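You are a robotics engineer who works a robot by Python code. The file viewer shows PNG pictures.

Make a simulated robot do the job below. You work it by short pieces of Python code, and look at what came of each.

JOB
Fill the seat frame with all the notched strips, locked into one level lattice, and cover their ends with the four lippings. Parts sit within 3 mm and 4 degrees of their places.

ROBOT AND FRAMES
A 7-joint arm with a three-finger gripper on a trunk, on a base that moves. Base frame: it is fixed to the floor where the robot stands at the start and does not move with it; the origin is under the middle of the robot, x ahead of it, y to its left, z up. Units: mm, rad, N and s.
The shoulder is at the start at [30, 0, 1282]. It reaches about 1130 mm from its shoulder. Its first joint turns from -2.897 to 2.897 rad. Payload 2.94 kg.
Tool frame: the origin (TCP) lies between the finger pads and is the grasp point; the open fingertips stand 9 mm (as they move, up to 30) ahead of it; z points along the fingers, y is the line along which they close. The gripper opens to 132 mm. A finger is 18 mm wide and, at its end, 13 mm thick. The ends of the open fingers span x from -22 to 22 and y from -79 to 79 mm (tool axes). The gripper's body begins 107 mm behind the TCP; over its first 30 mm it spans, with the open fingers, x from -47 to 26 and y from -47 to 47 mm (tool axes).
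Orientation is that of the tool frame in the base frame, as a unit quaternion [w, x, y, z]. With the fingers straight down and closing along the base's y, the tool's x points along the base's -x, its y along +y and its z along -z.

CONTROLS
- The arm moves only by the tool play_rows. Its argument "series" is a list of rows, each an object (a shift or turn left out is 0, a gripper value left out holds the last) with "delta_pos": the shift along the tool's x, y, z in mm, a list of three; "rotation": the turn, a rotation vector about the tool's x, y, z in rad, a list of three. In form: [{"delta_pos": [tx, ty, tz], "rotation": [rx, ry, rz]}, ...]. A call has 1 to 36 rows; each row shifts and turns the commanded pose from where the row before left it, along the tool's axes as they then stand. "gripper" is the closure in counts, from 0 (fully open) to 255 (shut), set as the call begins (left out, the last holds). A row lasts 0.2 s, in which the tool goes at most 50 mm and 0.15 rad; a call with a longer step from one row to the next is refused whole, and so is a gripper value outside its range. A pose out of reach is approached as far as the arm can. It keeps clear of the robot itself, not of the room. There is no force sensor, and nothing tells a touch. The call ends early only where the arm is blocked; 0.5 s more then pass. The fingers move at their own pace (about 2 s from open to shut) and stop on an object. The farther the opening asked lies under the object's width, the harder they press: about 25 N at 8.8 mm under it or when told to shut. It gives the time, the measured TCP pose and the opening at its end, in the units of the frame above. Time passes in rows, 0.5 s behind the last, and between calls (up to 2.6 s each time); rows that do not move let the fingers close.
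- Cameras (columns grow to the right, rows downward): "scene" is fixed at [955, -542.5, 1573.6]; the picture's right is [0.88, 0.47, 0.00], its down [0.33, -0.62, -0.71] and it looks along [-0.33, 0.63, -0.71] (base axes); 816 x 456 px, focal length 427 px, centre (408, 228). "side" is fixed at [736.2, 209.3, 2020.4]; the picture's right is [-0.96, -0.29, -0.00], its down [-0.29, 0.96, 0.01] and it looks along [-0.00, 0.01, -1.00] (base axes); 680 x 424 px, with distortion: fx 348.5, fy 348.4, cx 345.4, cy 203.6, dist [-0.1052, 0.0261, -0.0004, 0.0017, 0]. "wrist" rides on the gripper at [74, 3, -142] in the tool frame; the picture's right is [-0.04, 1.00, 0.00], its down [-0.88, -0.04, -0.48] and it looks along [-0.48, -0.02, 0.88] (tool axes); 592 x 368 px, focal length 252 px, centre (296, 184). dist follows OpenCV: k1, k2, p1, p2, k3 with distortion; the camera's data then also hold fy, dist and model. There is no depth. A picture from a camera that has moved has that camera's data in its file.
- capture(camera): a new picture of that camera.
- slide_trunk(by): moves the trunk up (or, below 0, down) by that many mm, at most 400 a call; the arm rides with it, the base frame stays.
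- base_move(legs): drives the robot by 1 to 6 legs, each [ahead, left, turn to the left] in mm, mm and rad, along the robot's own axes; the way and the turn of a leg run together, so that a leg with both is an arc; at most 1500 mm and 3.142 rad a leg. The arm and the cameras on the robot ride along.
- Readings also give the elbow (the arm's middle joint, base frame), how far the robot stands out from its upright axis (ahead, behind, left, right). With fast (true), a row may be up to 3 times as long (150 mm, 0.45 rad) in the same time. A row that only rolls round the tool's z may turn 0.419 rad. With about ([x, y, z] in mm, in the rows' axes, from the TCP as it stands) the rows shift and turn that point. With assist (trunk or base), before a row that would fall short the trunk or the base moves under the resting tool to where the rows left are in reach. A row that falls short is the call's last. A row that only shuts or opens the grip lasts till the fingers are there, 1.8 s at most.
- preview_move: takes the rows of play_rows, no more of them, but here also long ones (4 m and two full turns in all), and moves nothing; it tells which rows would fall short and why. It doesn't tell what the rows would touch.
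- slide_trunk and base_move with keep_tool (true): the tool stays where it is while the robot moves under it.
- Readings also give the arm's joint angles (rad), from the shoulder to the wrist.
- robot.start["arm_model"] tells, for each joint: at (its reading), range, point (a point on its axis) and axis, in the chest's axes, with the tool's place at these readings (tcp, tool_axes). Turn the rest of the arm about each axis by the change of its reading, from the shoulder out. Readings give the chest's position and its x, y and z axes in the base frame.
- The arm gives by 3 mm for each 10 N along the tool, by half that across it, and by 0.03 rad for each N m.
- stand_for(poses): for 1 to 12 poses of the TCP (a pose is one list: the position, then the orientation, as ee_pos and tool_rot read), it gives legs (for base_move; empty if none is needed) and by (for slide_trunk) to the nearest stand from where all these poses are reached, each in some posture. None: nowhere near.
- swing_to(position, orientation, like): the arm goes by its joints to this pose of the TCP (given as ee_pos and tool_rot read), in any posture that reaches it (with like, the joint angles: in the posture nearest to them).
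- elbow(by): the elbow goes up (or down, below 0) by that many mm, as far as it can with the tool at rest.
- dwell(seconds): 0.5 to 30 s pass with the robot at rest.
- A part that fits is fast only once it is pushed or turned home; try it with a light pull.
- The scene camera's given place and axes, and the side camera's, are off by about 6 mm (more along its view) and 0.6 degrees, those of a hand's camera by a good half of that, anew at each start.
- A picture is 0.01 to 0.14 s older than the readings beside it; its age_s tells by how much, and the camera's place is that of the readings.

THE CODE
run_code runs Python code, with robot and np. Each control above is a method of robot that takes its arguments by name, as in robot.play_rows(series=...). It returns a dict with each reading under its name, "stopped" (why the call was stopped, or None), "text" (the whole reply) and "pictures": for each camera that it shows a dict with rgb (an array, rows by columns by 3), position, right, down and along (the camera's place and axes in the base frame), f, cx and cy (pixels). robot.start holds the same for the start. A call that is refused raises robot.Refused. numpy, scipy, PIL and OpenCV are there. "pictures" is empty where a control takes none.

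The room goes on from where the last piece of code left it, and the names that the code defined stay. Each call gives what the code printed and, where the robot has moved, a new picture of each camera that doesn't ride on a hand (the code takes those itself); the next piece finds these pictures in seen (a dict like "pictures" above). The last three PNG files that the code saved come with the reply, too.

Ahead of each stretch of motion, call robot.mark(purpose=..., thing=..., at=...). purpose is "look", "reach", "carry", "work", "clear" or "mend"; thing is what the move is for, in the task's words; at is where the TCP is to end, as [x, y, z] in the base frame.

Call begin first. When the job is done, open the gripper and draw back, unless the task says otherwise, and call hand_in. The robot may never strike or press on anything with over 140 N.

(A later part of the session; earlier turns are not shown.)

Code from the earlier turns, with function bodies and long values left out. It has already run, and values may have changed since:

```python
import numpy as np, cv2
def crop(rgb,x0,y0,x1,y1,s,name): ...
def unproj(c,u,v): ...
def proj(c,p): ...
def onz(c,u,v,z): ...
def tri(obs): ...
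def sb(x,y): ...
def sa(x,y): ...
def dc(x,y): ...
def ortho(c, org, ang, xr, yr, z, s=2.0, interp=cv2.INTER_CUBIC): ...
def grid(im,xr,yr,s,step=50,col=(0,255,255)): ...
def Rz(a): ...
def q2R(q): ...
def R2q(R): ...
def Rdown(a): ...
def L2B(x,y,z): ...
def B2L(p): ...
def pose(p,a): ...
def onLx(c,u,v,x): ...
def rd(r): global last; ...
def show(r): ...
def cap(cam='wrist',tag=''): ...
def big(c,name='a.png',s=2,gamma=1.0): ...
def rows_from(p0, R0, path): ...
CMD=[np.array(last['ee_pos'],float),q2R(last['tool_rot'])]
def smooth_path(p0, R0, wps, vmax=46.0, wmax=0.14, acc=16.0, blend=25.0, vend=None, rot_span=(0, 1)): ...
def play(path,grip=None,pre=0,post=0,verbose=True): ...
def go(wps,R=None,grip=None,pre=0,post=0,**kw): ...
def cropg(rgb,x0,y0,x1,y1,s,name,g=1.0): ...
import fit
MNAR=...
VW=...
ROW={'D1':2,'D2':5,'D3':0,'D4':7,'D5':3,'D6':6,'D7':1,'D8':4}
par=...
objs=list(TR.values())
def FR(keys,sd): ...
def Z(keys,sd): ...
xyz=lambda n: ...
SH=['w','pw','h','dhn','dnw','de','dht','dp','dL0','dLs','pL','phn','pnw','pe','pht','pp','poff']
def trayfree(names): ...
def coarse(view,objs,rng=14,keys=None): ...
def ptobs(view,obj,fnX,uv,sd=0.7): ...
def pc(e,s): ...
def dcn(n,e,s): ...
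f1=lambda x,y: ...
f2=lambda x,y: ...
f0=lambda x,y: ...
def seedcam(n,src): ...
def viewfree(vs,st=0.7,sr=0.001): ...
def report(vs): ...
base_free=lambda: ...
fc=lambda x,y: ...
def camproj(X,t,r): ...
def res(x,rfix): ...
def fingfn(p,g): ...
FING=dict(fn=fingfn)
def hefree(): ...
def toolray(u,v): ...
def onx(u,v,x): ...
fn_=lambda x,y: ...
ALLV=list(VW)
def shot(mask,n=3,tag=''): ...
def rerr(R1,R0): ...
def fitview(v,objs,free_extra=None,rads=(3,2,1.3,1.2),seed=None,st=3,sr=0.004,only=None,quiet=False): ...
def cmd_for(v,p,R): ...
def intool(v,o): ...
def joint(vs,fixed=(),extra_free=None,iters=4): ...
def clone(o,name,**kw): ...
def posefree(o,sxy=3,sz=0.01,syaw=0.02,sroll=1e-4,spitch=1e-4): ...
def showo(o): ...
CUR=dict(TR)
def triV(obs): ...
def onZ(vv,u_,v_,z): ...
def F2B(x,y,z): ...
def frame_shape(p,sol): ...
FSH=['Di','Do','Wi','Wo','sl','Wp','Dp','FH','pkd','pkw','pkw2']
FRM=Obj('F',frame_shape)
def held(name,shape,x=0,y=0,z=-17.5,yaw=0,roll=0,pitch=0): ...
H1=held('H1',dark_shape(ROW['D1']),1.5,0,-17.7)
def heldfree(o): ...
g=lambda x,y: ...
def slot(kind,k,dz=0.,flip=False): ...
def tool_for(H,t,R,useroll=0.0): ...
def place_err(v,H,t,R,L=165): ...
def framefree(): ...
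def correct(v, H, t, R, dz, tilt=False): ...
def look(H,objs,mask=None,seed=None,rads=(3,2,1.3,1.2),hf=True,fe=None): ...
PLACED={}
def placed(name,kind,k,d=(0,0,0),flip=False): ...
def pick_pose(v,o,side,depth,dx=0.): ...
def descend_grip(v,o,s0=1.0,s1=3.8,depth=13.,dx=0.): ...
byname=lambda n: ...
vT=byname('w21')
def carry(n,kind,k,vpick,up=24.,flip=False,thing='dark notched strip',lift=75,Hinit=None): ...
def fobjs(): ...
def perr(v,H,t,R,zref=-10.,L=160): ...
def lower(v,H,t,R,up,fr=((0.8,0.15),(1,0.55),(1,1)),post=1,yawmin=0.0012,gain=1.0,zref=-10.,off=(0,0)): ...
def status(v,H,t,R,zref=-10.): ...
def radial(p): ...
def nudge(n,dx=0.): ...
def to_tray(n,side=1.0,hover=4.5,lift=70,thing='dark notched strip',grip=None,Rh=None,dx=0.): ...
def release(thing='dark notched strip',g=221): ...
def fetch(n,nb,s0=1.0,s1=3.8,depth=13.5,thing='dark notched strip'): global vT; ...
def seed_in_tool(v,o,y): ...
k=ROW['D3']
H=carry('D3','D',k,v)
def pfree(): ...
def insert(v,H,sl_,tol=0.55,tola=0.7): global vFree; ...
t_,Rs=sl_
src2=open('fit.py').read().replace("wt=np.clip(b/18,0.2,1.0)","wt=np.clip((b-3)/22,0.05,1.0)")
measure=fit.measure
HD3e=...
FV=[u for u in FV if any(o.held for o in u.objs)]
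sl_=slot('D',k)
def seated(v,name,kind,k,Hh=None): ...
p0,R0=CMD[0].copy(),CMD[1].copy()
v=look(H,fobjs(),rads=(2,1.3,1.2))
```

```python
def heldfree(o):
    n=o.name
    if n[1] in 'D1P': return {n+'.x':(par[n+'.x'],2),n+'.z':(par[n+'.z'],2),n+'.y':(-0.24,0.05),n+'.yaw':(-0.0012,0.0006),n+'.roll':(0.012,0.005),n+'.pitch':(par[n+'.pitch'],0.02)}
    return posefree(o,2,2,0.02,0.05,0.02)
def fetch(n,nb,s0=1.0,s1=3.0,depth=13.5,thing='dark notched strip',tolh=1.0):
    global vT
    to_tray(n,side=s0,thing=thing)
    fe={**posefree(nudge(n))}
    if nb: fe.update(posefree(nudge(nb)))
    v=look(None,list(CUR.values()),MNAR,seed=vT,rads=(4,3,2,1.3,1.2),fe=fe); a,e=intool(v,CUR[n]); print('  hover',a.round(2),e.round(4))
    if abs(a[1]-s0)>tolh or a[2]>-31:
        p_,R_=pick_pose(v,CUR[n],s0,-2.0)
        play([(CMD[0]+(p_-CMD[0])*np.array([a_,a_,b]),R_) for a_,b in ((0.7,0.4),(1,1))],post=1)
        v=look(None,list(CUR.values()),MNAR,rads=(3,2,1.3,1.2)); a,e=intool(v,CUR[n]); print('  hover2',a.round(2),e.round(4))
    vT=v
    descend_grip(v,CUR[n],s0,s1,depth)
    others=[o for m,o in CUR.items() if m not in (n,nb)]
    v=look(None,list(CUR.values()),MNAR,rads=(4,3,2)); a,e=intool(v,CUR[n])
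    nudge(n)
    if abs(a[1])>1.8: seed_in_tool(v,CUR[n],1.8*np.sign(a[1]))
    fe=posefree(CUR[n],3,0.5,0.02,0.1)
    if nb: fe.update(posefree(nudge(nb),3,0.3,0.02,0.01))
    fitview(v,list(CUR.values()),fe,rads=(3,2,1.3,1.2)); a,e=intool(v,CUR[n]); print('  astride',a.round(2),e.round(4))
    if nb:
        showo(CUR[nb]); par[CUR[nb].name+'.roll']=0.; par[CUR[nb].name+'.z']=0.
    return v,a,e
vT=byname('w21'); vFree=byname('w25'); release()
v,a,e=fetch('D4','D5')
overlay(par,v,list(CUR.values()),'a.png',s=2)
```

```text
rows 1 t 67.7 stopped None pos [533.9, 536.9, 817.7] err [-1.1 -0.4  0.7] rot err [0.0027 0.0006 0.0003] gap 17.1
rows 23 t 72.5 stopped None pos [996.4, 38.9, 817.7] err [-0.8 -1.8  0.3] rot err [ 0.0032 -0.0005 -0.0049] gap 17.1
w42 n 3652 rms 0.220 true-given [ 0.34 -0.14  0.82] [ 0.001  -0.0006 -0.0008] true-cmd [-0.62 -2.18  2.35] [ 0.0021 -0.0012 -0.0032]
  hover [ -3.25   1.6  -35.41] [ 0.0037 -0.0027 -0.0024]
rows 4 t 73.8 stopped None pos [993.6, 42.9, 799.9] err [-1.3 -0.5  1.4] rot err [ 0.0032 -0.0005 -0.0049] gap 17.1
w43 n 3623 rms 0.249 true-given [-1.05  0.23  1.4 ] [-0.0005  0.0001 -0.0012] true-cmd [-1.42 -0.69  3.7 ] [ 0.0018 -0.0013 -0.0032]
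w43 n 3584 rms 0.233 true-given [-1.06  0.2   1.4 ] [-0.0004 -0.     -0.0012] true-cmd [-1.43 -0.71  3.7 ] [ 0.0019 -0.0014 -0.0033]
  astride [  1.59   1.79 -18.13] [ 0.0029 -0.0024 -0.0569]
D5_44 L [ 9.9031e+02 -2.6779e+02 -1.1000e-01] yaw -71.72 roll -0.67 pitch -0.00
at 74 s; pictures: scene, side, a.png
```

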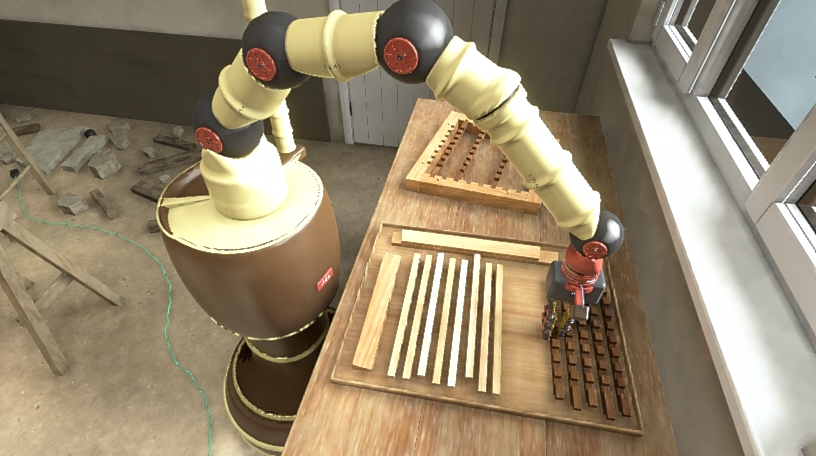

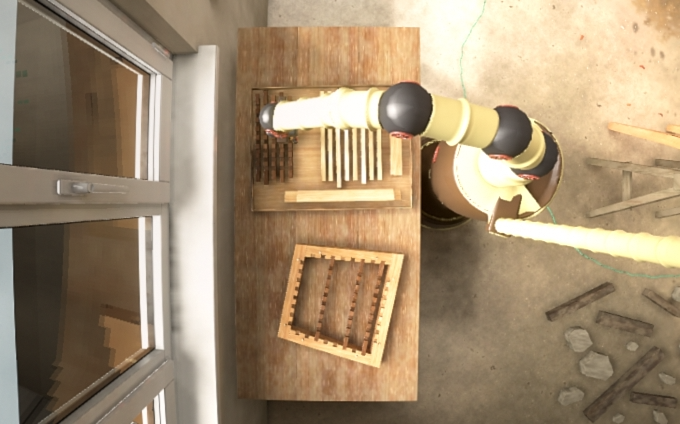

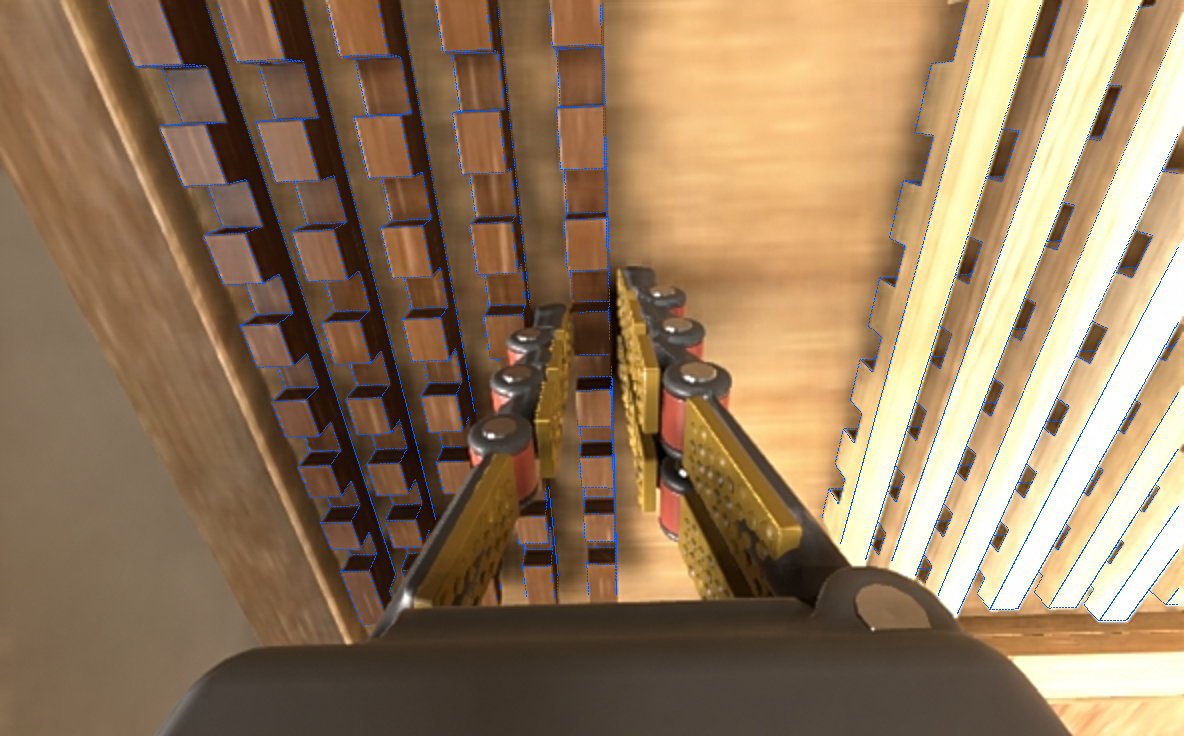

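```python
def showplaced():
    for n,o in PLACED.items():
        x,y,z,yw=[par[o.name+'.'+a] for a in ('x','y','z','yaw')]
        if n[0]=='D': print('   ',n,'along %.2f across %.2f z %.2f yaw %.4f'%(-y,x-K8[ROW[n]]*par['pp'],z,yw+np.pi/2))
        elif n[0]=='P': print('   ',n,'along %.2f across %.2f z %.2f yaw %.4f'%(x,y-K8[np.argmin(abs(y-K8*par['dp']))]*par['dp'],z,yw))
def pfree(): 
    f={}
    for o in PLACED.values(): f.update(posefree(o,0.3,0.05,0.0015))
    return f
n='D4'; k=ROW[n]; H=carry(n,'D',k,v); sl_=slot('D',k)
v=look(H,fobjs(),seed=vFree,rads=(4,3,2,1.3,1.2),fe=pfree()); d,e,ends=status(v,H,*sl_); showplaced()
overlay(par,v,fobjs()+[H],'a.png',s=2)
assert abs(d[0])<3 and abs(d[1])<3 and 21<d[2]<28
lower(v,H,*sl_,12.6); v=look(H,fobjs()); d,e,ends=status(v,H,*sl_)
```

```text
rows 1 t 74.8 stopped None pos [993.9, 43.3, 799.9] err [-1.  -0.1  1.4] rot err [ 0.0016  0.0007 -0.0049] gap 14.0
rows 21 t 79.1 stopped None pos [777.8, 562.2, 843.9] err [-0.7 -0.6 -0.3] rot err [-0.0027 -0.0007  0.0008] gap 14.0
w44 n 2021 rms 0.276 true-given [-0.11  0.64 -0.23] [ 0.0008  0.0002 -0.0001] true-cmd [0.24 0.72 0.82] [-0.0023 -0.0024  0.0026]
  in hand [  2.28  -0.18 -17.4 ] [-0.0008 -0.0047  0.0164] q [-0.909, 0.934, 0.284, 0.897, 0.0, 1.018, -0.759]
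  >> along 0.97 across 1.14 up 24.75 ends [1.82 0.47] endsup [25.45 24.04] yaw 0.0042 roll 0.0181
    D1 along -0.27 across 0.19 z -0.23 yaw 0.0006
    D2 along 0.01 across -0.30 z -0.02 yaw -0.0004
    D3 along 0.45 across 0.13 z -0.09 yaw 0.0011
rows 4 t 80.2 stopped None pos [778.3, 564.8, 833.4] err [1.1 1.2 1.3] rot err [-0.0026 -0.0035  0.0051] gap 14.0
w45 n 2009 rms 0.293 true-given [ 0.14  0.55 -1.63] [ 0.0018 -0.0001  0.0009] true-cmd [1.59 1.38 0.57] [-0.0013 -0.0032  0.0064]
  in hand [  2.31  -0.17 -17.29] [-0.0012 -0.0054  0.0157] q [-0.909, 0.951, 0.288, 0.89, 0.0, 1.004, -0.757]
  >> along -0.51 across 1.45 up 12.45 ends [1.99 0.9 ] endsup [13.13 11.78] yaw 0.0034 roll 0.0183
at 80 s; pictures: scene, side, a.png
```

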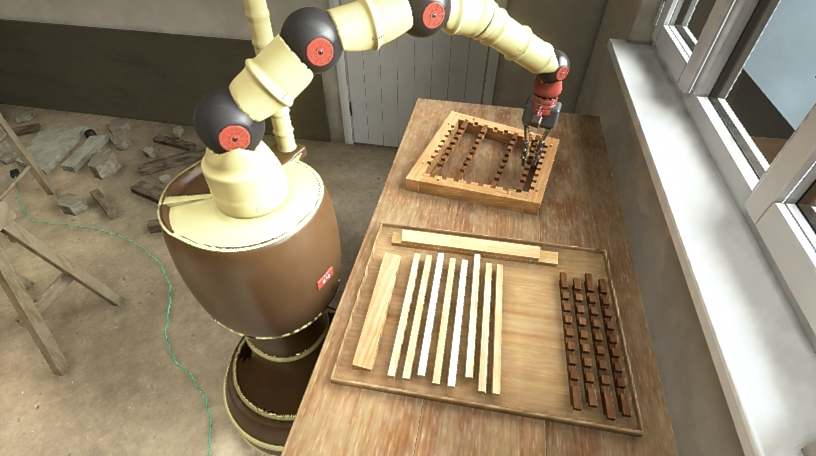

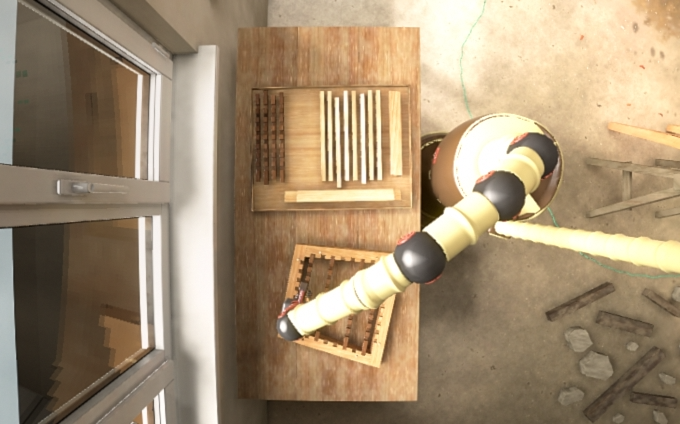

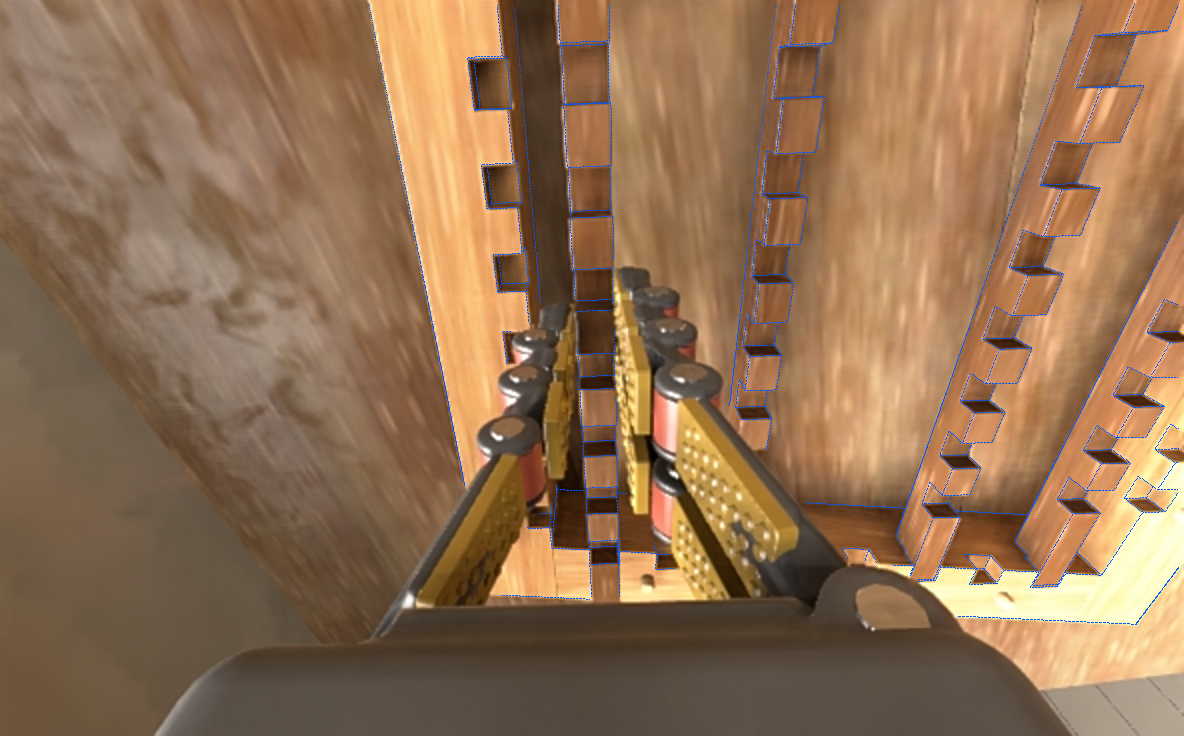

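```python
t_,Rs=sl_; p0,R0=CMD[0].copy(),CMD[1].copy(); dz=lambda up:up-d[2]
play([(p0+Rs@[0.1,-0.2,dz(10.0)],R0),(p0+Rs@[0.2,-0.6,dz(8.8)],Rz(-0.001)@R0),(p0+Rs@[0.2,-1.2,dz(8.4)],Rz(-0.002)@R0),(p0+Rs@[0.2,-1.7,dz(8.0)],Rz(-0.002)@R0),(p0+Rs@[0.2,-0.8,dz(7.2)],R0)],post=1)
v=look(H,fobjs(),rads=(4,3,2,1.3,1.2)); d,e,ends=status(v,H,*sl_)
```

```text
rows 6 t 81.4 stopped None pos [777.2, 564.4, 826.9] err [0.8 1.  0.1] rot err [-0.0097 -0.0024 -0.0006] gap 14.0
w46 n 2016 rms 0.311 true-given [ 0.78  0.49 -0.76] [0.002  0.001  0.0001] true-cmd [0.49 0.84 1.49] [-0.0066 -0.0043 -0.0008]
  in hand [  2.38  -0.16 -17.09] [-0.0013 -0.0071  0.0164] q [-0.913, 0.955, 0.291, 0.89, -0.005, 1.0, -0.745]
  >> along 0.35 across -0.49 up 8.34 ends [-1.11  0.12] endsup [10.15  6.52] yaw -0.0038 roll 0.0195
at 81 s; pictures: scene, side
```

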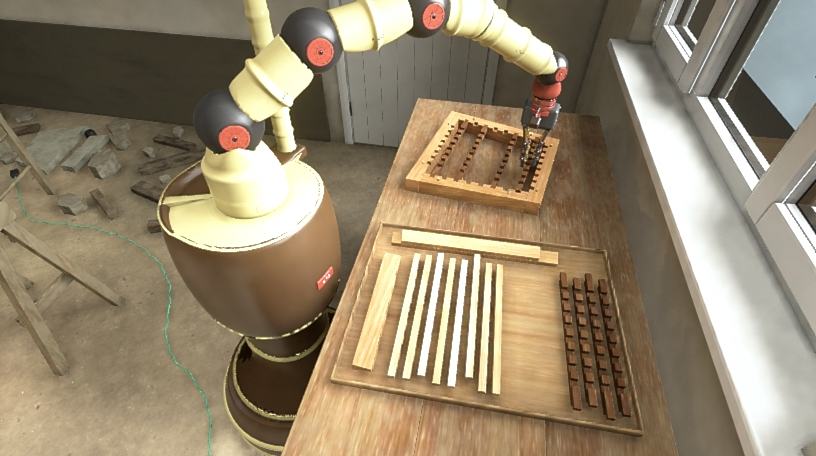

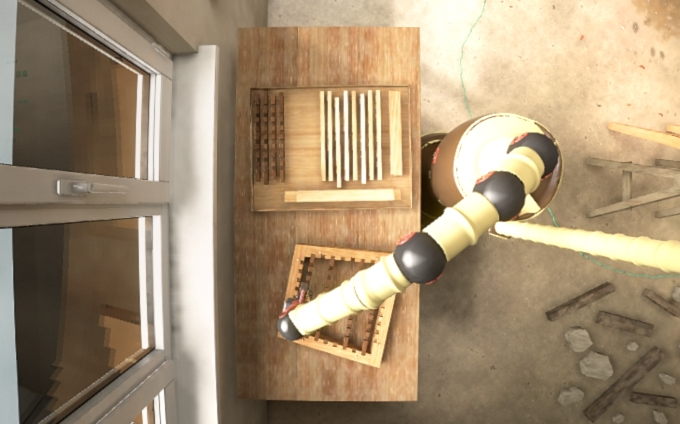

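```python
def sweep_in(v,H,sl_,d,e,ends,thr=9.2,L=160,zref=-10.):
    # slide the end(s) that hang on an edge toward the pocket, under a light load
    t_,Rs=sl_; p0,R0=CMD[0].copy(),CMD[1].copy()
    eu=np.array([d[2]-L*e[1],d[2]+L*e[1]]); hang=eu>thr
    mv=np.where(hang,-ends-np.sign(ends)*0.9,-ends*0.5)
    ac,yw=mv.mean(),(mv[0]-mv[1])/(2*L); al=-d[0]
    print('  sweep',hang,mv.round(2))
    play([(p0+Rs@[al*s,ac*s,z],Rz(yw*s*1.3)@R0) for s,z in ((0.35,0),(0.7,-0.3),(1.0,-0.7),(1.0,-1.3),(0.6,-2.2))],post=1)
sweep_in(v,H,sl_,d,e,ends)
v=look(H,fobjs(),rads=(4,3,2,1.3,1.2)); d,e,ends=status(v,H,*sl_)
```

```text
sweep [ True False] [ 2.01 -0.06]
rows 6 t 82.7 stopped None pos [777.0, 564.8, 824.9] err [-0.   1.2  0.3] rot err [ 0.0004 -0.0062 -0.0028] gap 14.0
w47 n 1995 rms 0.325 true-given [ 0.07 -0.44  0.81] [0.     0.0021 0.0007] true-cmd [-0.06  1.18  0.5 ] [ 0.0031 -0.0068 -0.0012]
  in hand [  2.9   -0.12 -15.43] [-0.0016 -0.0196  0.0134] q [-0.913, 0.953, 0.297, 0.895, -0.002, 0.983, -0.752]
  >> along 0.16 across -0.32 up 6.79 ends [-0.25 -0.39] endsup [9.11 4.47] yaw 0.0004 roll 0.0200
at 83 s; pictures: scene, side
```

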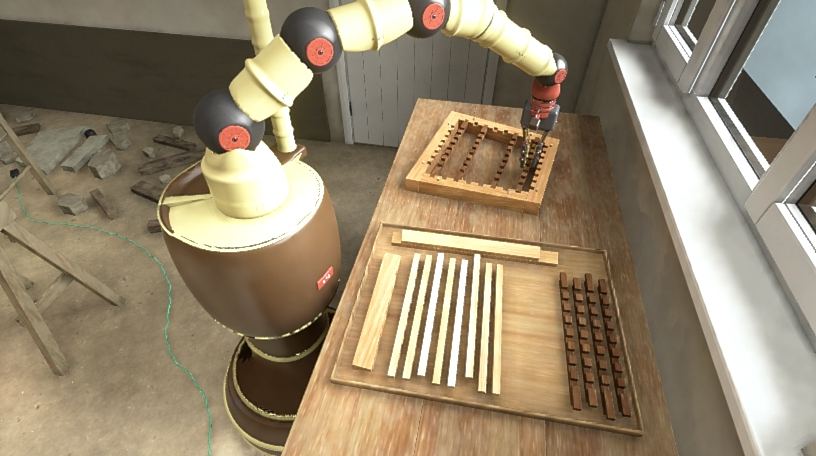

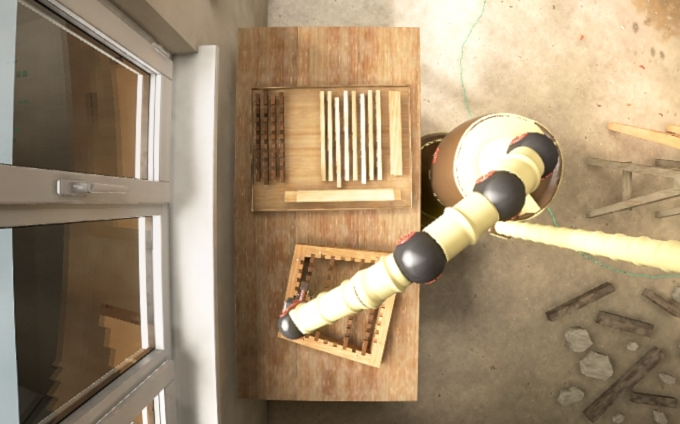

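```python
overlay(par,v,fobjs()+[H],'a.png',s=5,roi=(200,0,400,300),gamma=0.8,G=v.G)
overlay(par,v,fobjs()+[H],'b.png',s=2.5)
par.update({H.name+'.z':-17.2,H.name+'.x':2.35,H.name+'.pitch':-0.005})
fitview(v,fobjs()+[H],heldfree(H),rads=(1.5,1.2)); print(intool(v,H)); d,e,ends=status(v,H,*sl_)
```

```text
w47 n 1996 rms 0.321 true-given [ 0.08 -0.45  0.82] [0.     0.0021 0.0007] true-cmd [-0.06  1.17  0.51] [ 0.003  -0.0068 -0.0013]
(array([  2.62964334,  -0.14193729, -16.21076593]), array([-0.00171048, -0.01405947,  0.01317677]))
  >> along -0.17 across -0.34 up 6.01 ends [-0.29 -0.39] endsup [7.43 4.58] yaw 0.0003 roll 0.0198
at 83 s; pictures: a.png, b.png
```

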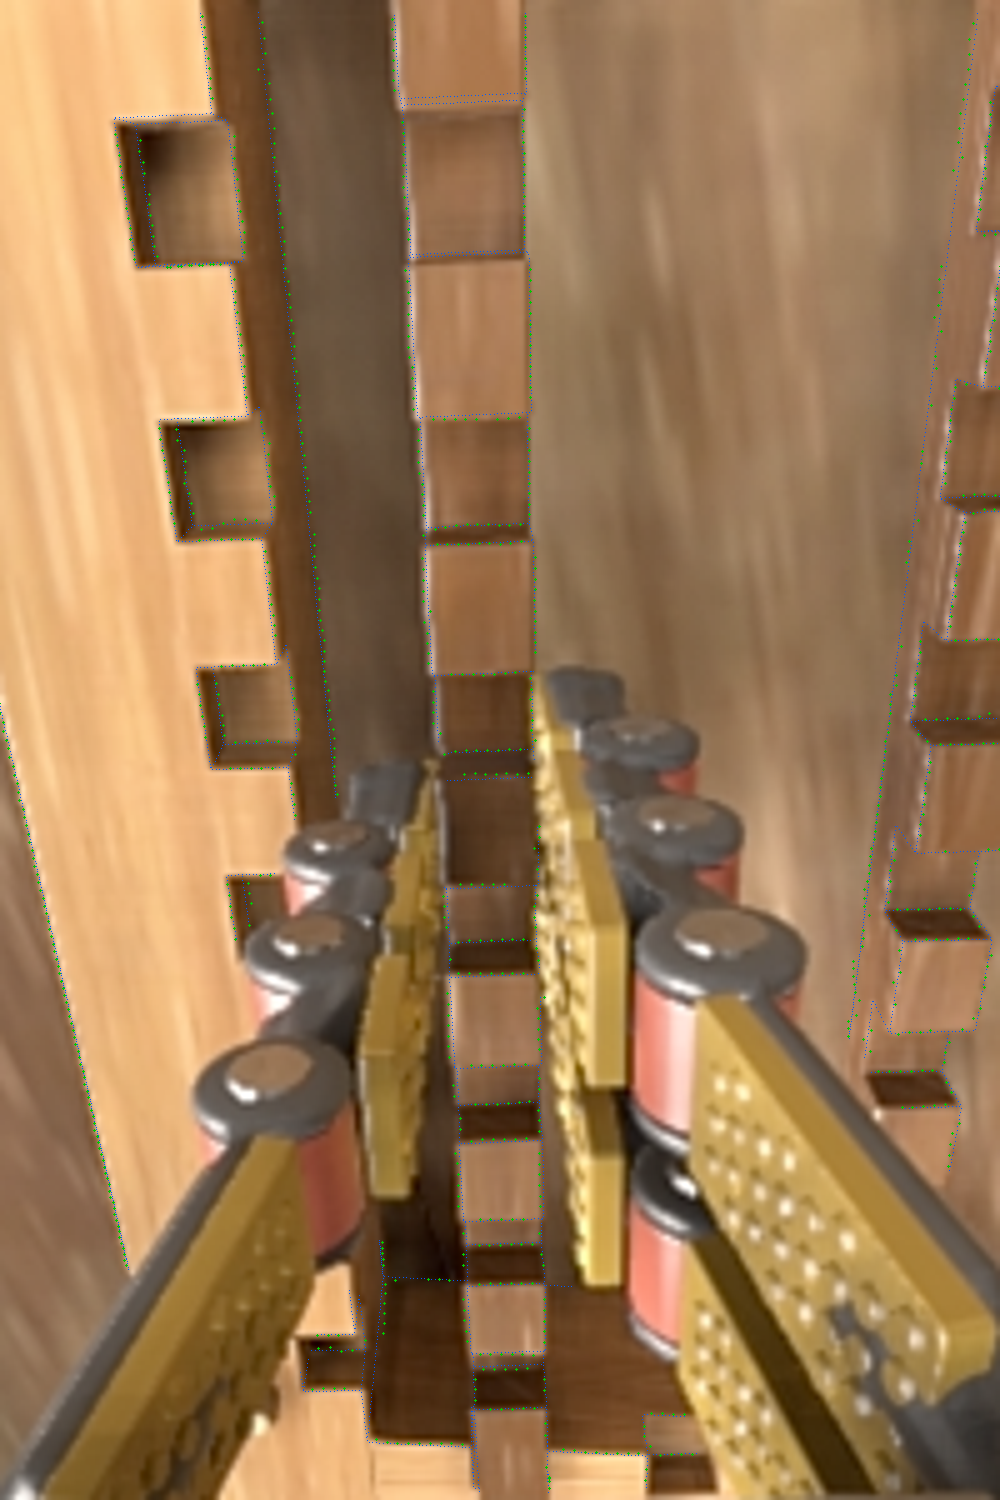

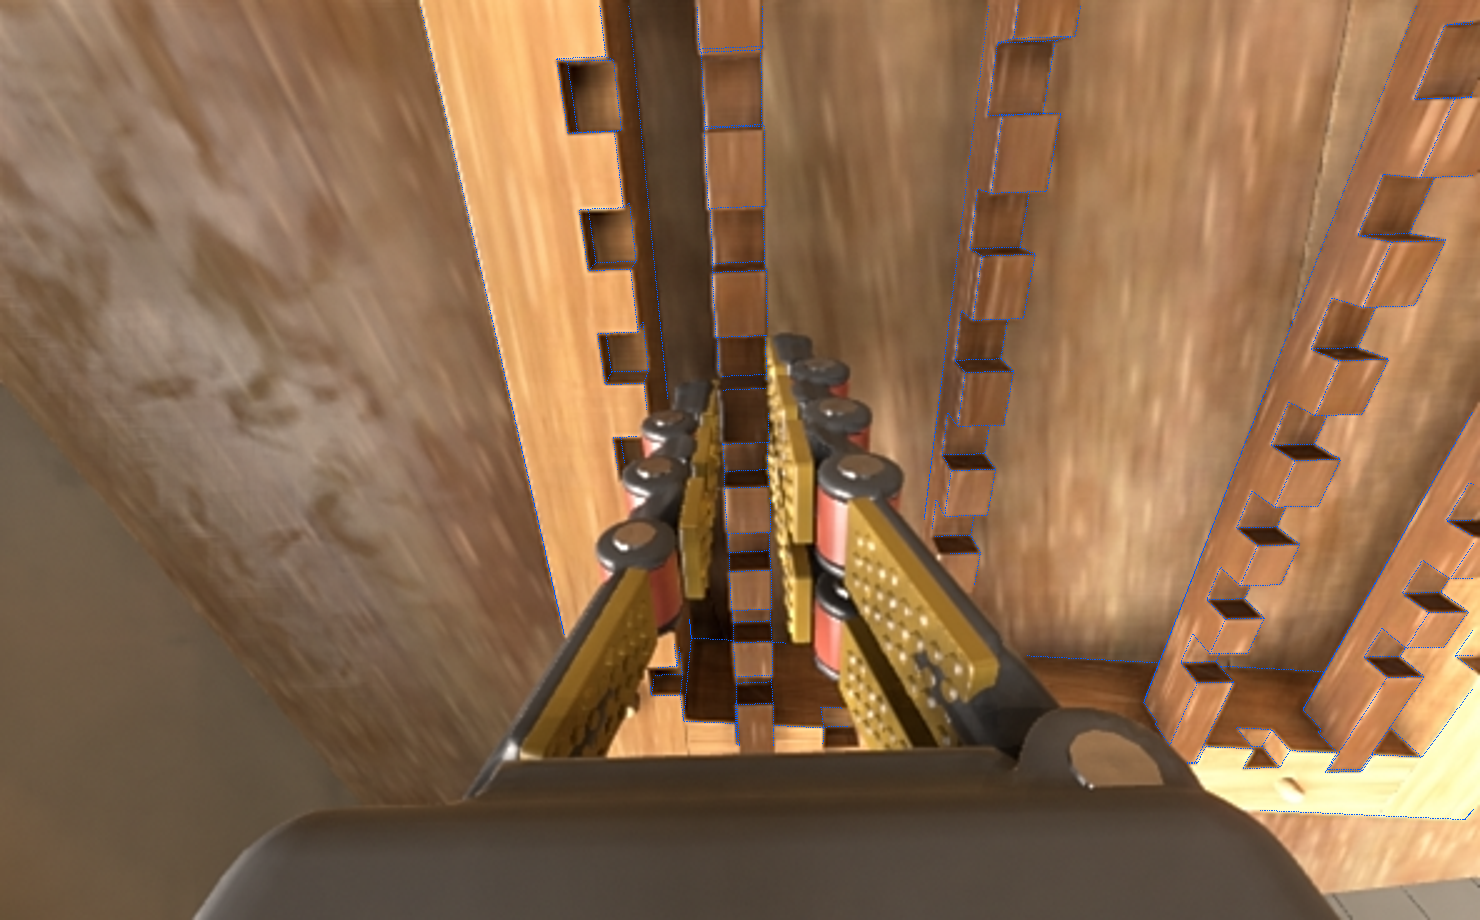

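```python
HFIX={}
def heldfree(o):
    n=o.name
    if n in HFIX: x0,z0,p0_=HFIX[n]; sx,sz,sp=0.12,0.06,0.01
    else: x0,z0,p0_=par[n+'.x'],par[n+'.z'],0.0; sx,sz,sp=1.5,0.25,0.004
    return {n+'.x':(x0,sx),n+'.z':(z0,sz),n+'.y':(-0.22,0.05),n+'.yaw':(-0.0012,0.0006),n+'.roll':(0.012,0.005),n+'.pitch':(p0_,sp)}
def fixheld(H): HFIX[H.name]=(par[H.name+'.x'],par[H.name+'.z'],par[H.name+'.pitch'])
HFIX[H.name]=(2.2,-17.6,-0.003); par.update({H.name+'.z':-17.6,H.name+'.x':2.2,H.name+'.pitch':-0.003})
fitview(v,fobjs()+[H],heldfree(H),rads=(1.5,1.2)); print(intool(v,H)); d,e,ends=status(v,H,*sl_)
assert d[2]-160*e[1]<8.5
lower(v,H,*sl_,-1.2,fr=((0.6,0.4),(0.6,0.75),(0.6,1)),yawmin=0.004); v=look(H,fobjs(),rads=(3,2,1.3,1.2)); d,e,ends=status(v,H,*sl_); r_=seated(v,n,'D',k,H)
```

```text
w47 n 1997 rms 0.311 true-given [ 0.08 -0.45  0.82] [-0.      0.0021  0.0007] true-cmd [-0.05  1.16  0.51] [ 0.003  -0.0068 -0.0013]
(array([  2.17999916,  -0.17613859, -17.58678459]), array([-0.00209426, -0.00415107,  0.01169124]))
  >> along -0.72 across -0.38 up 4.63 ends [-0.39 -0.36] endsup [4.48 4.79] yaw -0.0001 roll 0.0183
rows 4 t 83.6 stopped None pos [776.7, 565.2, 819.4] err [-0.6  2.   0.6] rot err [ 0.0005 -0.009   0.    ] gap 14.0
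w48 n 1960 rms 0.308 true-given [-0.48  1.12 -0.  ] [ 0.0026  0.001  -0.0002] true-cmd [-0.3   1.34  1.31] [ 0.0028 -0.0079 -0.0005]
  in hand [  2.2   -0.03 -17.58] [-0.0008 -0.0045  0.0119] q [-0.913, 0.956, 0.3, 0.895, -0.003, 0.976, -0.752]
  >> along -0.45 across -0.20 up -0.39 ends [ 0.12 -0.52] endsup [-0.45 -0.34] yaw 0.0020 roll 0.0196
  seated D4 along -0.32 across -0.03 yaw 0.0005
at 84 s; pictures: scene, side
```

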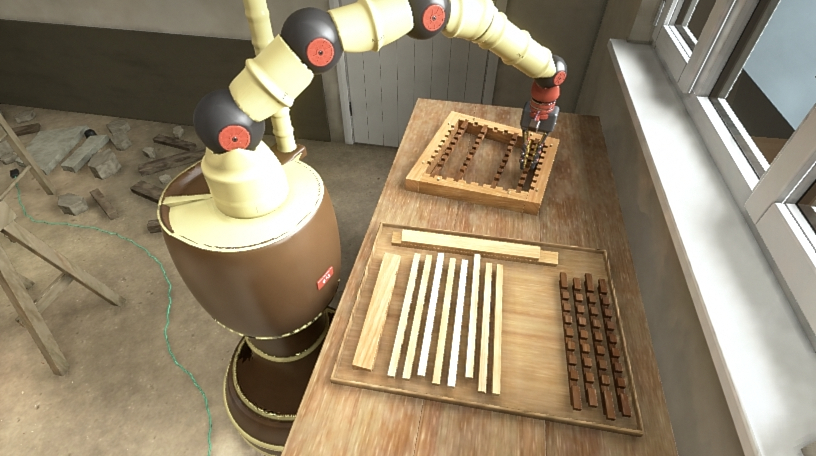

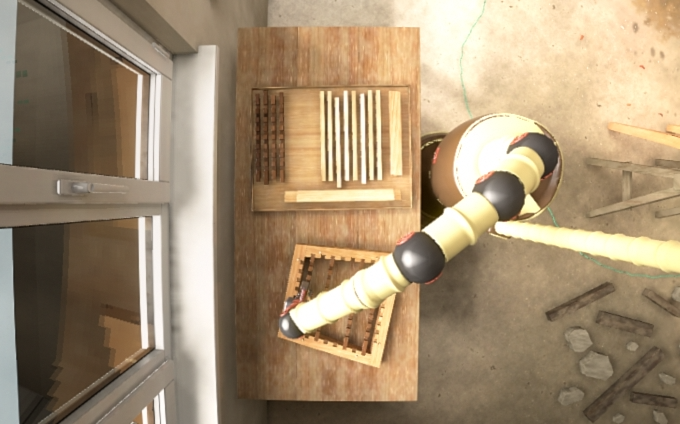

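```python
class Off:
    # stands in for a view: mean offset between true and commanded pose
    def __init__(s,dp,dr): s.dp=np.array(dp,float); s.dr=np.array(dr,float); s.cmd=(np.zeros(3),np.eye(3)); s.name='none'
    def tool(s,p): return s.dp,rv2R(s.dr)
    def __repr__(s): return 'Off'
def offof(v): pt,Rt=v.tool(Dflt(par)); return pt-v.cmd[0],rerr(Rt,v.cmd[1])
def frame_off(k): return Off(np.array([-1.5,1.3,0.3])+np.array([1.7,-0.4,0.5])*k/7,[-0.002,-0.0025,0.001])
def cycle_fetch(n,nb,**kw):
    global vT,vFree,H,sl_,k
    vT=Off([-0.3,-0.4,2.3],[0.0,-0.001,-0.001])
    v,a,e=fetch(n,nb,**kw)
    assert abs(a[1])<2.6 and -19.5<a[2]<-13.5 and abs(a[0])<4, 'not astride'
    k=ROW[n]; vFree=frame_off(k); H=carry(n,'D',k,v); sl_=slot('D',k)
    assert 12<last['finger_gap']<15
    par[H.name+'.z']+=0.3
    v=look(H,fobjs(),seed=ZERO,rads=(4,3,2,1.3,1.2),fe=pfree()); d,e,ends=status(v,H,*sl_); fixheld(H); showplaced()
    overlay(par,v,fobjs()+[H],'a.png',s=2)
    return v,d,e,ends
class ZERO: name='zero'
for a_ in 'xyz': par['zero.t'+a_]=0.; par['zero.r'+a_]=0.; par['none.t'+a_]=0.; par['none.r'+a_]=0.
release()
v,d,e,ends=cycle_fetch('D5','D6')
```

```text
rows 1 t 84.7 stopped None pos [775.2, 564.1, 818.6] err [-2.1  0.9 -0.2] rot err [-0.003   0.0049  0.0001] gap 17.3
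rows 21 t 89.1 stopped None pos [1021.1, 51.5, 816.9] err [-2.8  0.1  0.3] rot err [-0.     -0.001  -0.0035] gap 17.3
w49 n 2858 rms 0.275 true-given [0.04 1.11 0.58] [-0.0019  0.0018 -0.0006] true-cmd [-2.14  0.25  0.85] [-0.0001 -0.0036 -0.0011]
  hover [  1.22   2.58 -33.06] [ 0.0014  0.0009 -0.0024]
rows 3 t 89.8 stopped None pos [1024.9, 50.6, 817.1] err [-1.  -0.1  1.6] rot err [-0.     -0.001  -0.0049] gap 17.3
w50 n 2747 rms 0.239 true-given [0.24 0.87 0.83] [-0.0014  0.0021 -0.0001] true-cmd [-0.43  1.31  2.  ] [-0.0002 -0.0036 -0.0025]
  hover2 [  0.44  -1.04 -33.15] [ 0.0014  0.001  -0.0024]
rows 4 t 90.9 stopped None pos [1021.3, 51.1, 799.7] err [-1.   2.1  0.8] rot err [-0.     -0.001  -0.0049] gap 17.3
w51 n 2738 rms 0.306 true-given [0.24 0.68 1.13] [-0.002   0.0015 -0.001 ] true-cmd [-0.31  1.01  1.74] [-0.0001 -0.0026 -0.0027]
w51 n 2745 rms 0.278 true-given [0.17 0.67 1.15] [-0.0018  0.0012 -0.001 ] true-cmd [-0.37  1.01  1.75] [ 0.0001 -0.0029 -0.0028]
  astride [ -0.44   1.94 -16.4 ] [ 0.0009  0.0005 -0.0448]
D6_52 L [ 1.01939e+03 -2.67680e+02 -8.00000e-02] yaw -71.74 roll -0.64 pitch -0.00
rows 1 t 91.6 stopped None pos [1021.4, 49.2, 798.9] err [-0.9  0.2  0. ] rot err [-0.0016  0.0002 -0.0049] gap 13.9
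rows 22 t 96.3 stopped None pos [637.1, 546.2, 844.1] err [-2.5 -0.6  1.3] rot err [ 0.0015 -0.0036  0.0033] gap 13.9
w52 n 2714 rms 0.203 true-given [-0.65 -0.33  1.06] [ 0.0005 -0.0005 -0.0013] true-cmd [-1.98  0.1   2.99] [ 0.002  -0.005   0.0043]
  in hand [ -1.12  -0.19 -15.96] [-0.001  -0.0007  0.0093] q [-1.054, 0.658, 0.454, 1.204, 0.002, 0.819, -0.614]
  >> along 0.15 across -1.05 up 26.91 ends [-0.53 -1.58] endsup [26.75 27.08] yaw 0.0033 roll 0.0121
    D1 along -0.20 across 0.09 z -0.23 yaw 0.0016
    D2 along 0.00 across -0.21 z -0.03 yaw 0.0002
    D3 along 0.53 across -0.33 z -0.08 yaw -0.0003
    D4 along -0.25 across -0.12 z -0.09 yaw 0.0004
at 96 s; pictures: scene, side, a.png
```

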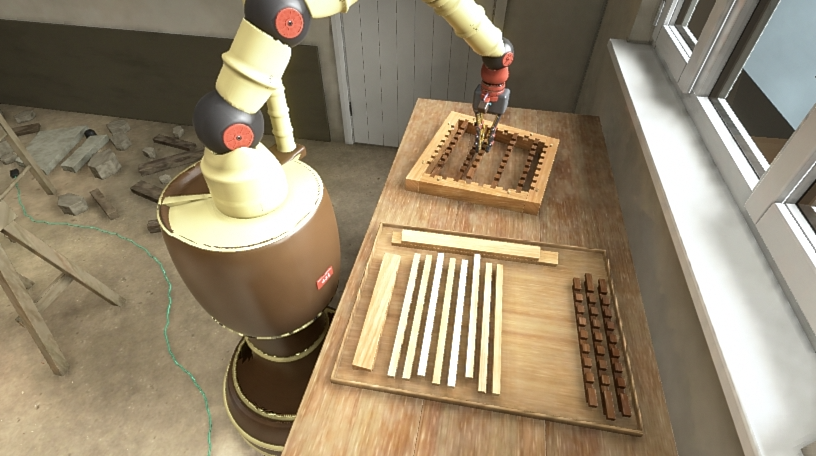

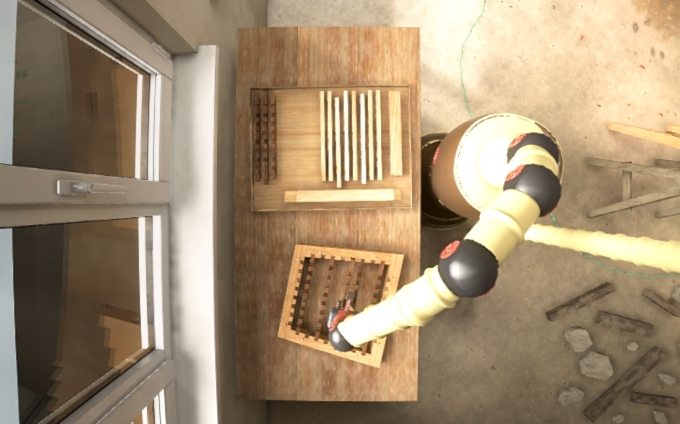

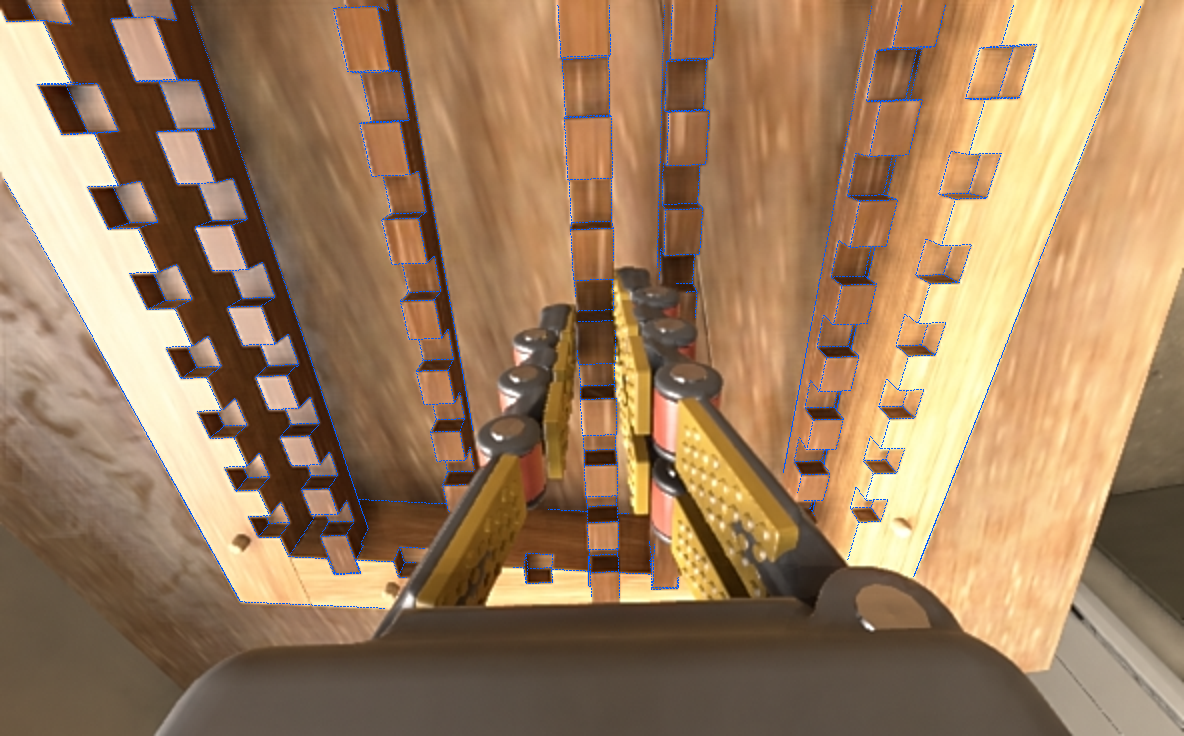

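```python
def endsup(d,e,L=160): return np.array([d[2]-L*e[1],d[2]+L*e[1]])
def insert(v,H,sl_,n,k):
    lower(v,H,*sl_,12.8,gain=0.65,yawmin=0.003); v=look(H,fobjs()); d,e,ends=status(v,H,*sl_)
    g=0.6 if max(abs(d[0]),abs(d[1]))<1.0 else 0.75
    lower(v,H,*sl_,7.3,gain=g,yawmin=0.003,fr=((0.9,0.15),(1,0.4),(1,0.7),(1,1))); v=look(H,fobjs(),rads=(4,3,2,1.3,1.2)); d,e,ends=status(v,H,*sl_)
    for i in range(2):
        if endsup(d,e).max()<8.9: break
        sweep_in(v,H,sl_,d,e,ends,thr=8.9); v=look(H,fobjs(),rads=(4,3,2,1.3,1.2)); d,e,ends=status(v,H,*sl_)
    if endsup(d,e).max()>=8.9: print('STILL HANGS'); return v,None
    lower(v,H,*sl_,-1.2,fr=((0.7,0.35),(0.7,0.7),(0.7,1)),yawmin=0.004); v=look(H,fobjs(),rads=(3,2,1.3,1.2)); d,e,ends=status(v,H,*sl_)
    return v,seated(v,n,'D',k,H)
v,r_=insert(v,H,sl_,'D5',k)
```

```text
rows 4 t 97.5 stopped None pos [640.9, 547.1, 829.6] err [0.6 0.2 0.9] rot err [ 0.0042 -0.0007 -0.0019] gap 13.9
w53 n 2919 rms 0.211 true-given [ 1.03  0.1  -0.12] [ 0.0002  0.001  -0.0019] true-cmd [-0.9  -0.06  2.04] [ 0.0005 -0.0038 -0.0013]
  in hand [ -1.13  -0.2  -15.95] [-0.0012 -0.001   0.0086] q [-1.052, 0.679, 0.459, 1.194, 0.002, 0.803, -0.607]
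  >> along 0.34 across 0.64 up 11.85 ends [-0.28  1.57] endsup [11.96 11.74] yaw -0.0058 roll 0.0101
rows 5 t 98.6 stopped None pos [639.5, 547.1, 824.0] err [-0.4 -0.  -0.1] rot err [-0.0071 -0.0012  0.0008] gap 13.9
w54 n 2909 rms 0.217 true-given [0.   0.66 1.56] [-0.0003  0.0001 -0.002 ] true-cmd [-0.83 -0.19  1.41] [-0.0076 -0.0042  0.0015]
  in hand [ -1.29  -0.19 -15.95] [-0.0015 -0.0162  0.0093] q [-1.054, 0.691, 0.457, 1.187, -0.003, 0.805, -0.611]
  >> along 0.48 across 0.31 up 6.67 ends [ 0.73 -0.11] endsup [10.51  2.84] yaw 0.0026 roll 0.0105
  sweep [ True False] [-1.63  0.05]
rows 6 t 100.0 stopped None pos [638.4, 547.5, 821.4] err [-1.   0.2 -0.5] rot err [0.0027 0.0007 0.0021] gap 13.9
w55 n 2909 rms 0.211 true-given [ 0.7  -0.72  0.33] [-0.002  -0.001  -0.0003] true-cmd [-1.41  0.12  1.37] [-0.0001 -0.0023  0.0012]
  in hand [ -1.29  -0.22 -15.95] [-0.0019 -0.0164  0.0088] q [-1.054, 0.691, 0.461, 1.189, 0.005, 0.794, -0.613]
  >> along -0.37 across -0.77 up 4.43 ends [-1.12 -0.42] endsup [7.07 1.8 ] yaw -0.0022 roll 0.0088
rows 4 t 100.9 stopped None pos [637.8, 547.5, 817.1] err [-2.2  0.4  0.8] rot err [0.0025 0.0035 0.0021] gap 13.9
w56 n 2950 rms 0.198 true-given [ 0.21 -0.06  0.07] [-0.0005 -0.0015 -0.0008] true-cmd [-1.15  0.49  2.76] [ 0.0013 -0.0002  0.0007]
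  in hand [ -1.15  -0.22 -15.96] [-0.0017 -0.0029  0.0075] q [-1.052, 0.702, 0.461, 1.18, 0.007, 0.794, -0.616]
  >> along -0.50 across 0.00 up 0.19 ends [-0.42  0.42] endsup [ 0.41 -0.02] yaw -0.0026 roll 0.0055
  seated D5 along -0.64 across 0.00 yaw -0.0032
at 101 s; pictures: scene, side
```

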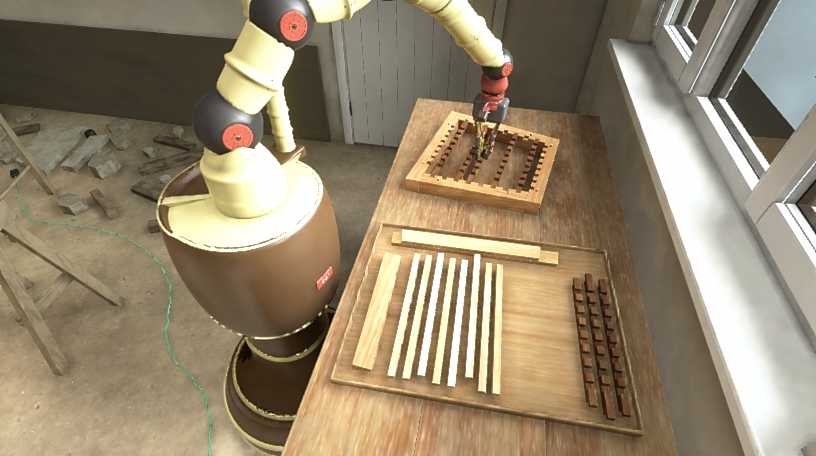

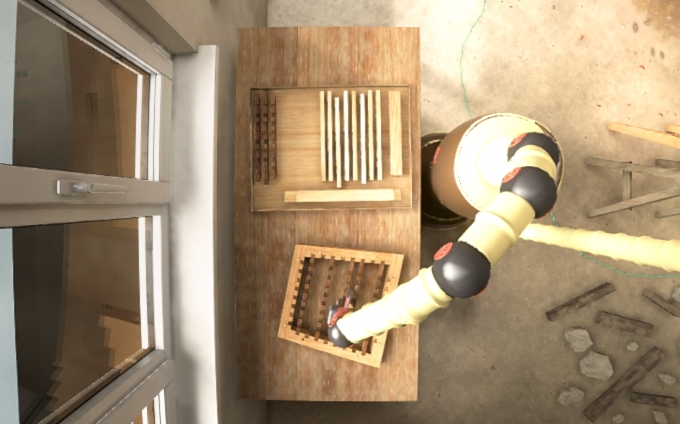

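```python
def centre(v,H,sl_,n,k,r_,up=1.5):
    t_,Rs=sl_; p0,R0=CMD[0].copy(),CMD[1].copy()
    play([(p0+Rs@[-0.4*r_[0],-0.4*r_[1],up+0.3],Rz(-0.4*r_[2])@R0),(p0+Rs@[-0.7*r_[0],-0.6*r_[1],up],Rz(-0.6*r_[2])@R0)],post=1)
    v=look(H,fobjs(),rads=(2,1.3,1.2)) if PLACED.pop(n,None) or True else None
    d,e,ends=status(v,H,*sl_); return v,seated(v,n,'D',k,H),d
v,r_,d=centre(v,H,sl_,'D5',k,r_)
```

```text
rows 3 t 101.6 stopped None pos [637.7, 547.5, 817.1] err [-2.3  0.8 -0.7] rot err [0.0025 0.0035 0.0002] gap 13.9
w57 n 2970 rms 0.195 true-given [ 0.21 -0.04  0.03] [-0.0006 -0.0012 -0.0008] true-cmd [-1.19  0.95  1.26] [ 0.0005 -0.0004 -0.0014]
  in hand [ -1.15  -0.21 -15.96] [-0.0019 -0.0022  0.0082] q [-1.052, 0.698, 0.463, 1.183, 0.007, 0.792, -0.616]
  >> along -0.49 across 0.03 up 0.19 ends [-0.44  0.5 ] endsup [ 0.43 -0.05] yaw -0.0029 roll 0.0063
  seated D5 along -0.63 across 0.03 yaw -0.0035
at 102 s; pictures: scene, side
```

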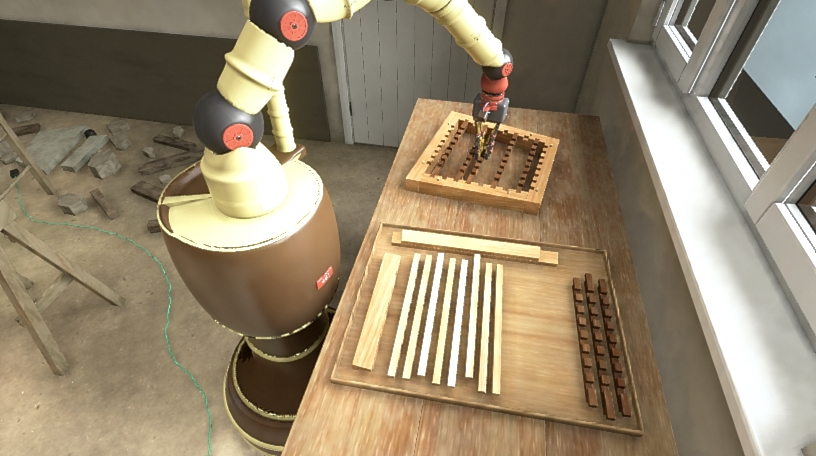

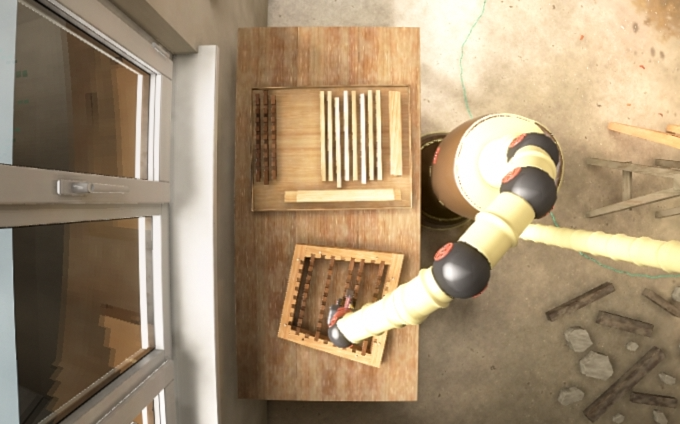

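```python
t_,Rs=sl_; p0,R0=CMD[0].copy(),CMD[1].copy()
play([(p0+Rs@[0.15,0,1.0],R0),(p0+Rs@[0.15,0,0.5],R0)],post=1)
PLACED.pop('D5'); v=look(H,fobjs(),rads=(2,1.3,1.2)); d,e,ends=status(v,H,*sl_); r_=seated(v,'D5','D',k,H)
```

```text
rows 3 t 102.3 stopped None pos [637.7, 547.6, 818.6] err [-2.3  1.1  0.3] rot err [0.0012 0.002  0.0002] gap 13.9
w58 n 2886 rms 0.295 true-given [-1.1  -0.32  0.57] [-0.      0.0009  0.0008] true-cmd [-0.86 -0.03  1.01] [ 0.      0.0001 -0.0004]
  in hand [ -1.15  -0.22 -15.96] [-0.0018 -0.0018  0.0077] q [-1.052, 0.696, 0.463, 1.187, 0.005, 0.792, -0.616]
  >> along 0.68 across 0.23 up 0.44 ends [-0.07  0.54] endsup [0.69 0.19] yaw -0.0019 roll 0.0053
  seated D5 along 0.39 across 0.02 yaw -0.0033
at 102 s; pictures: scene, side
```

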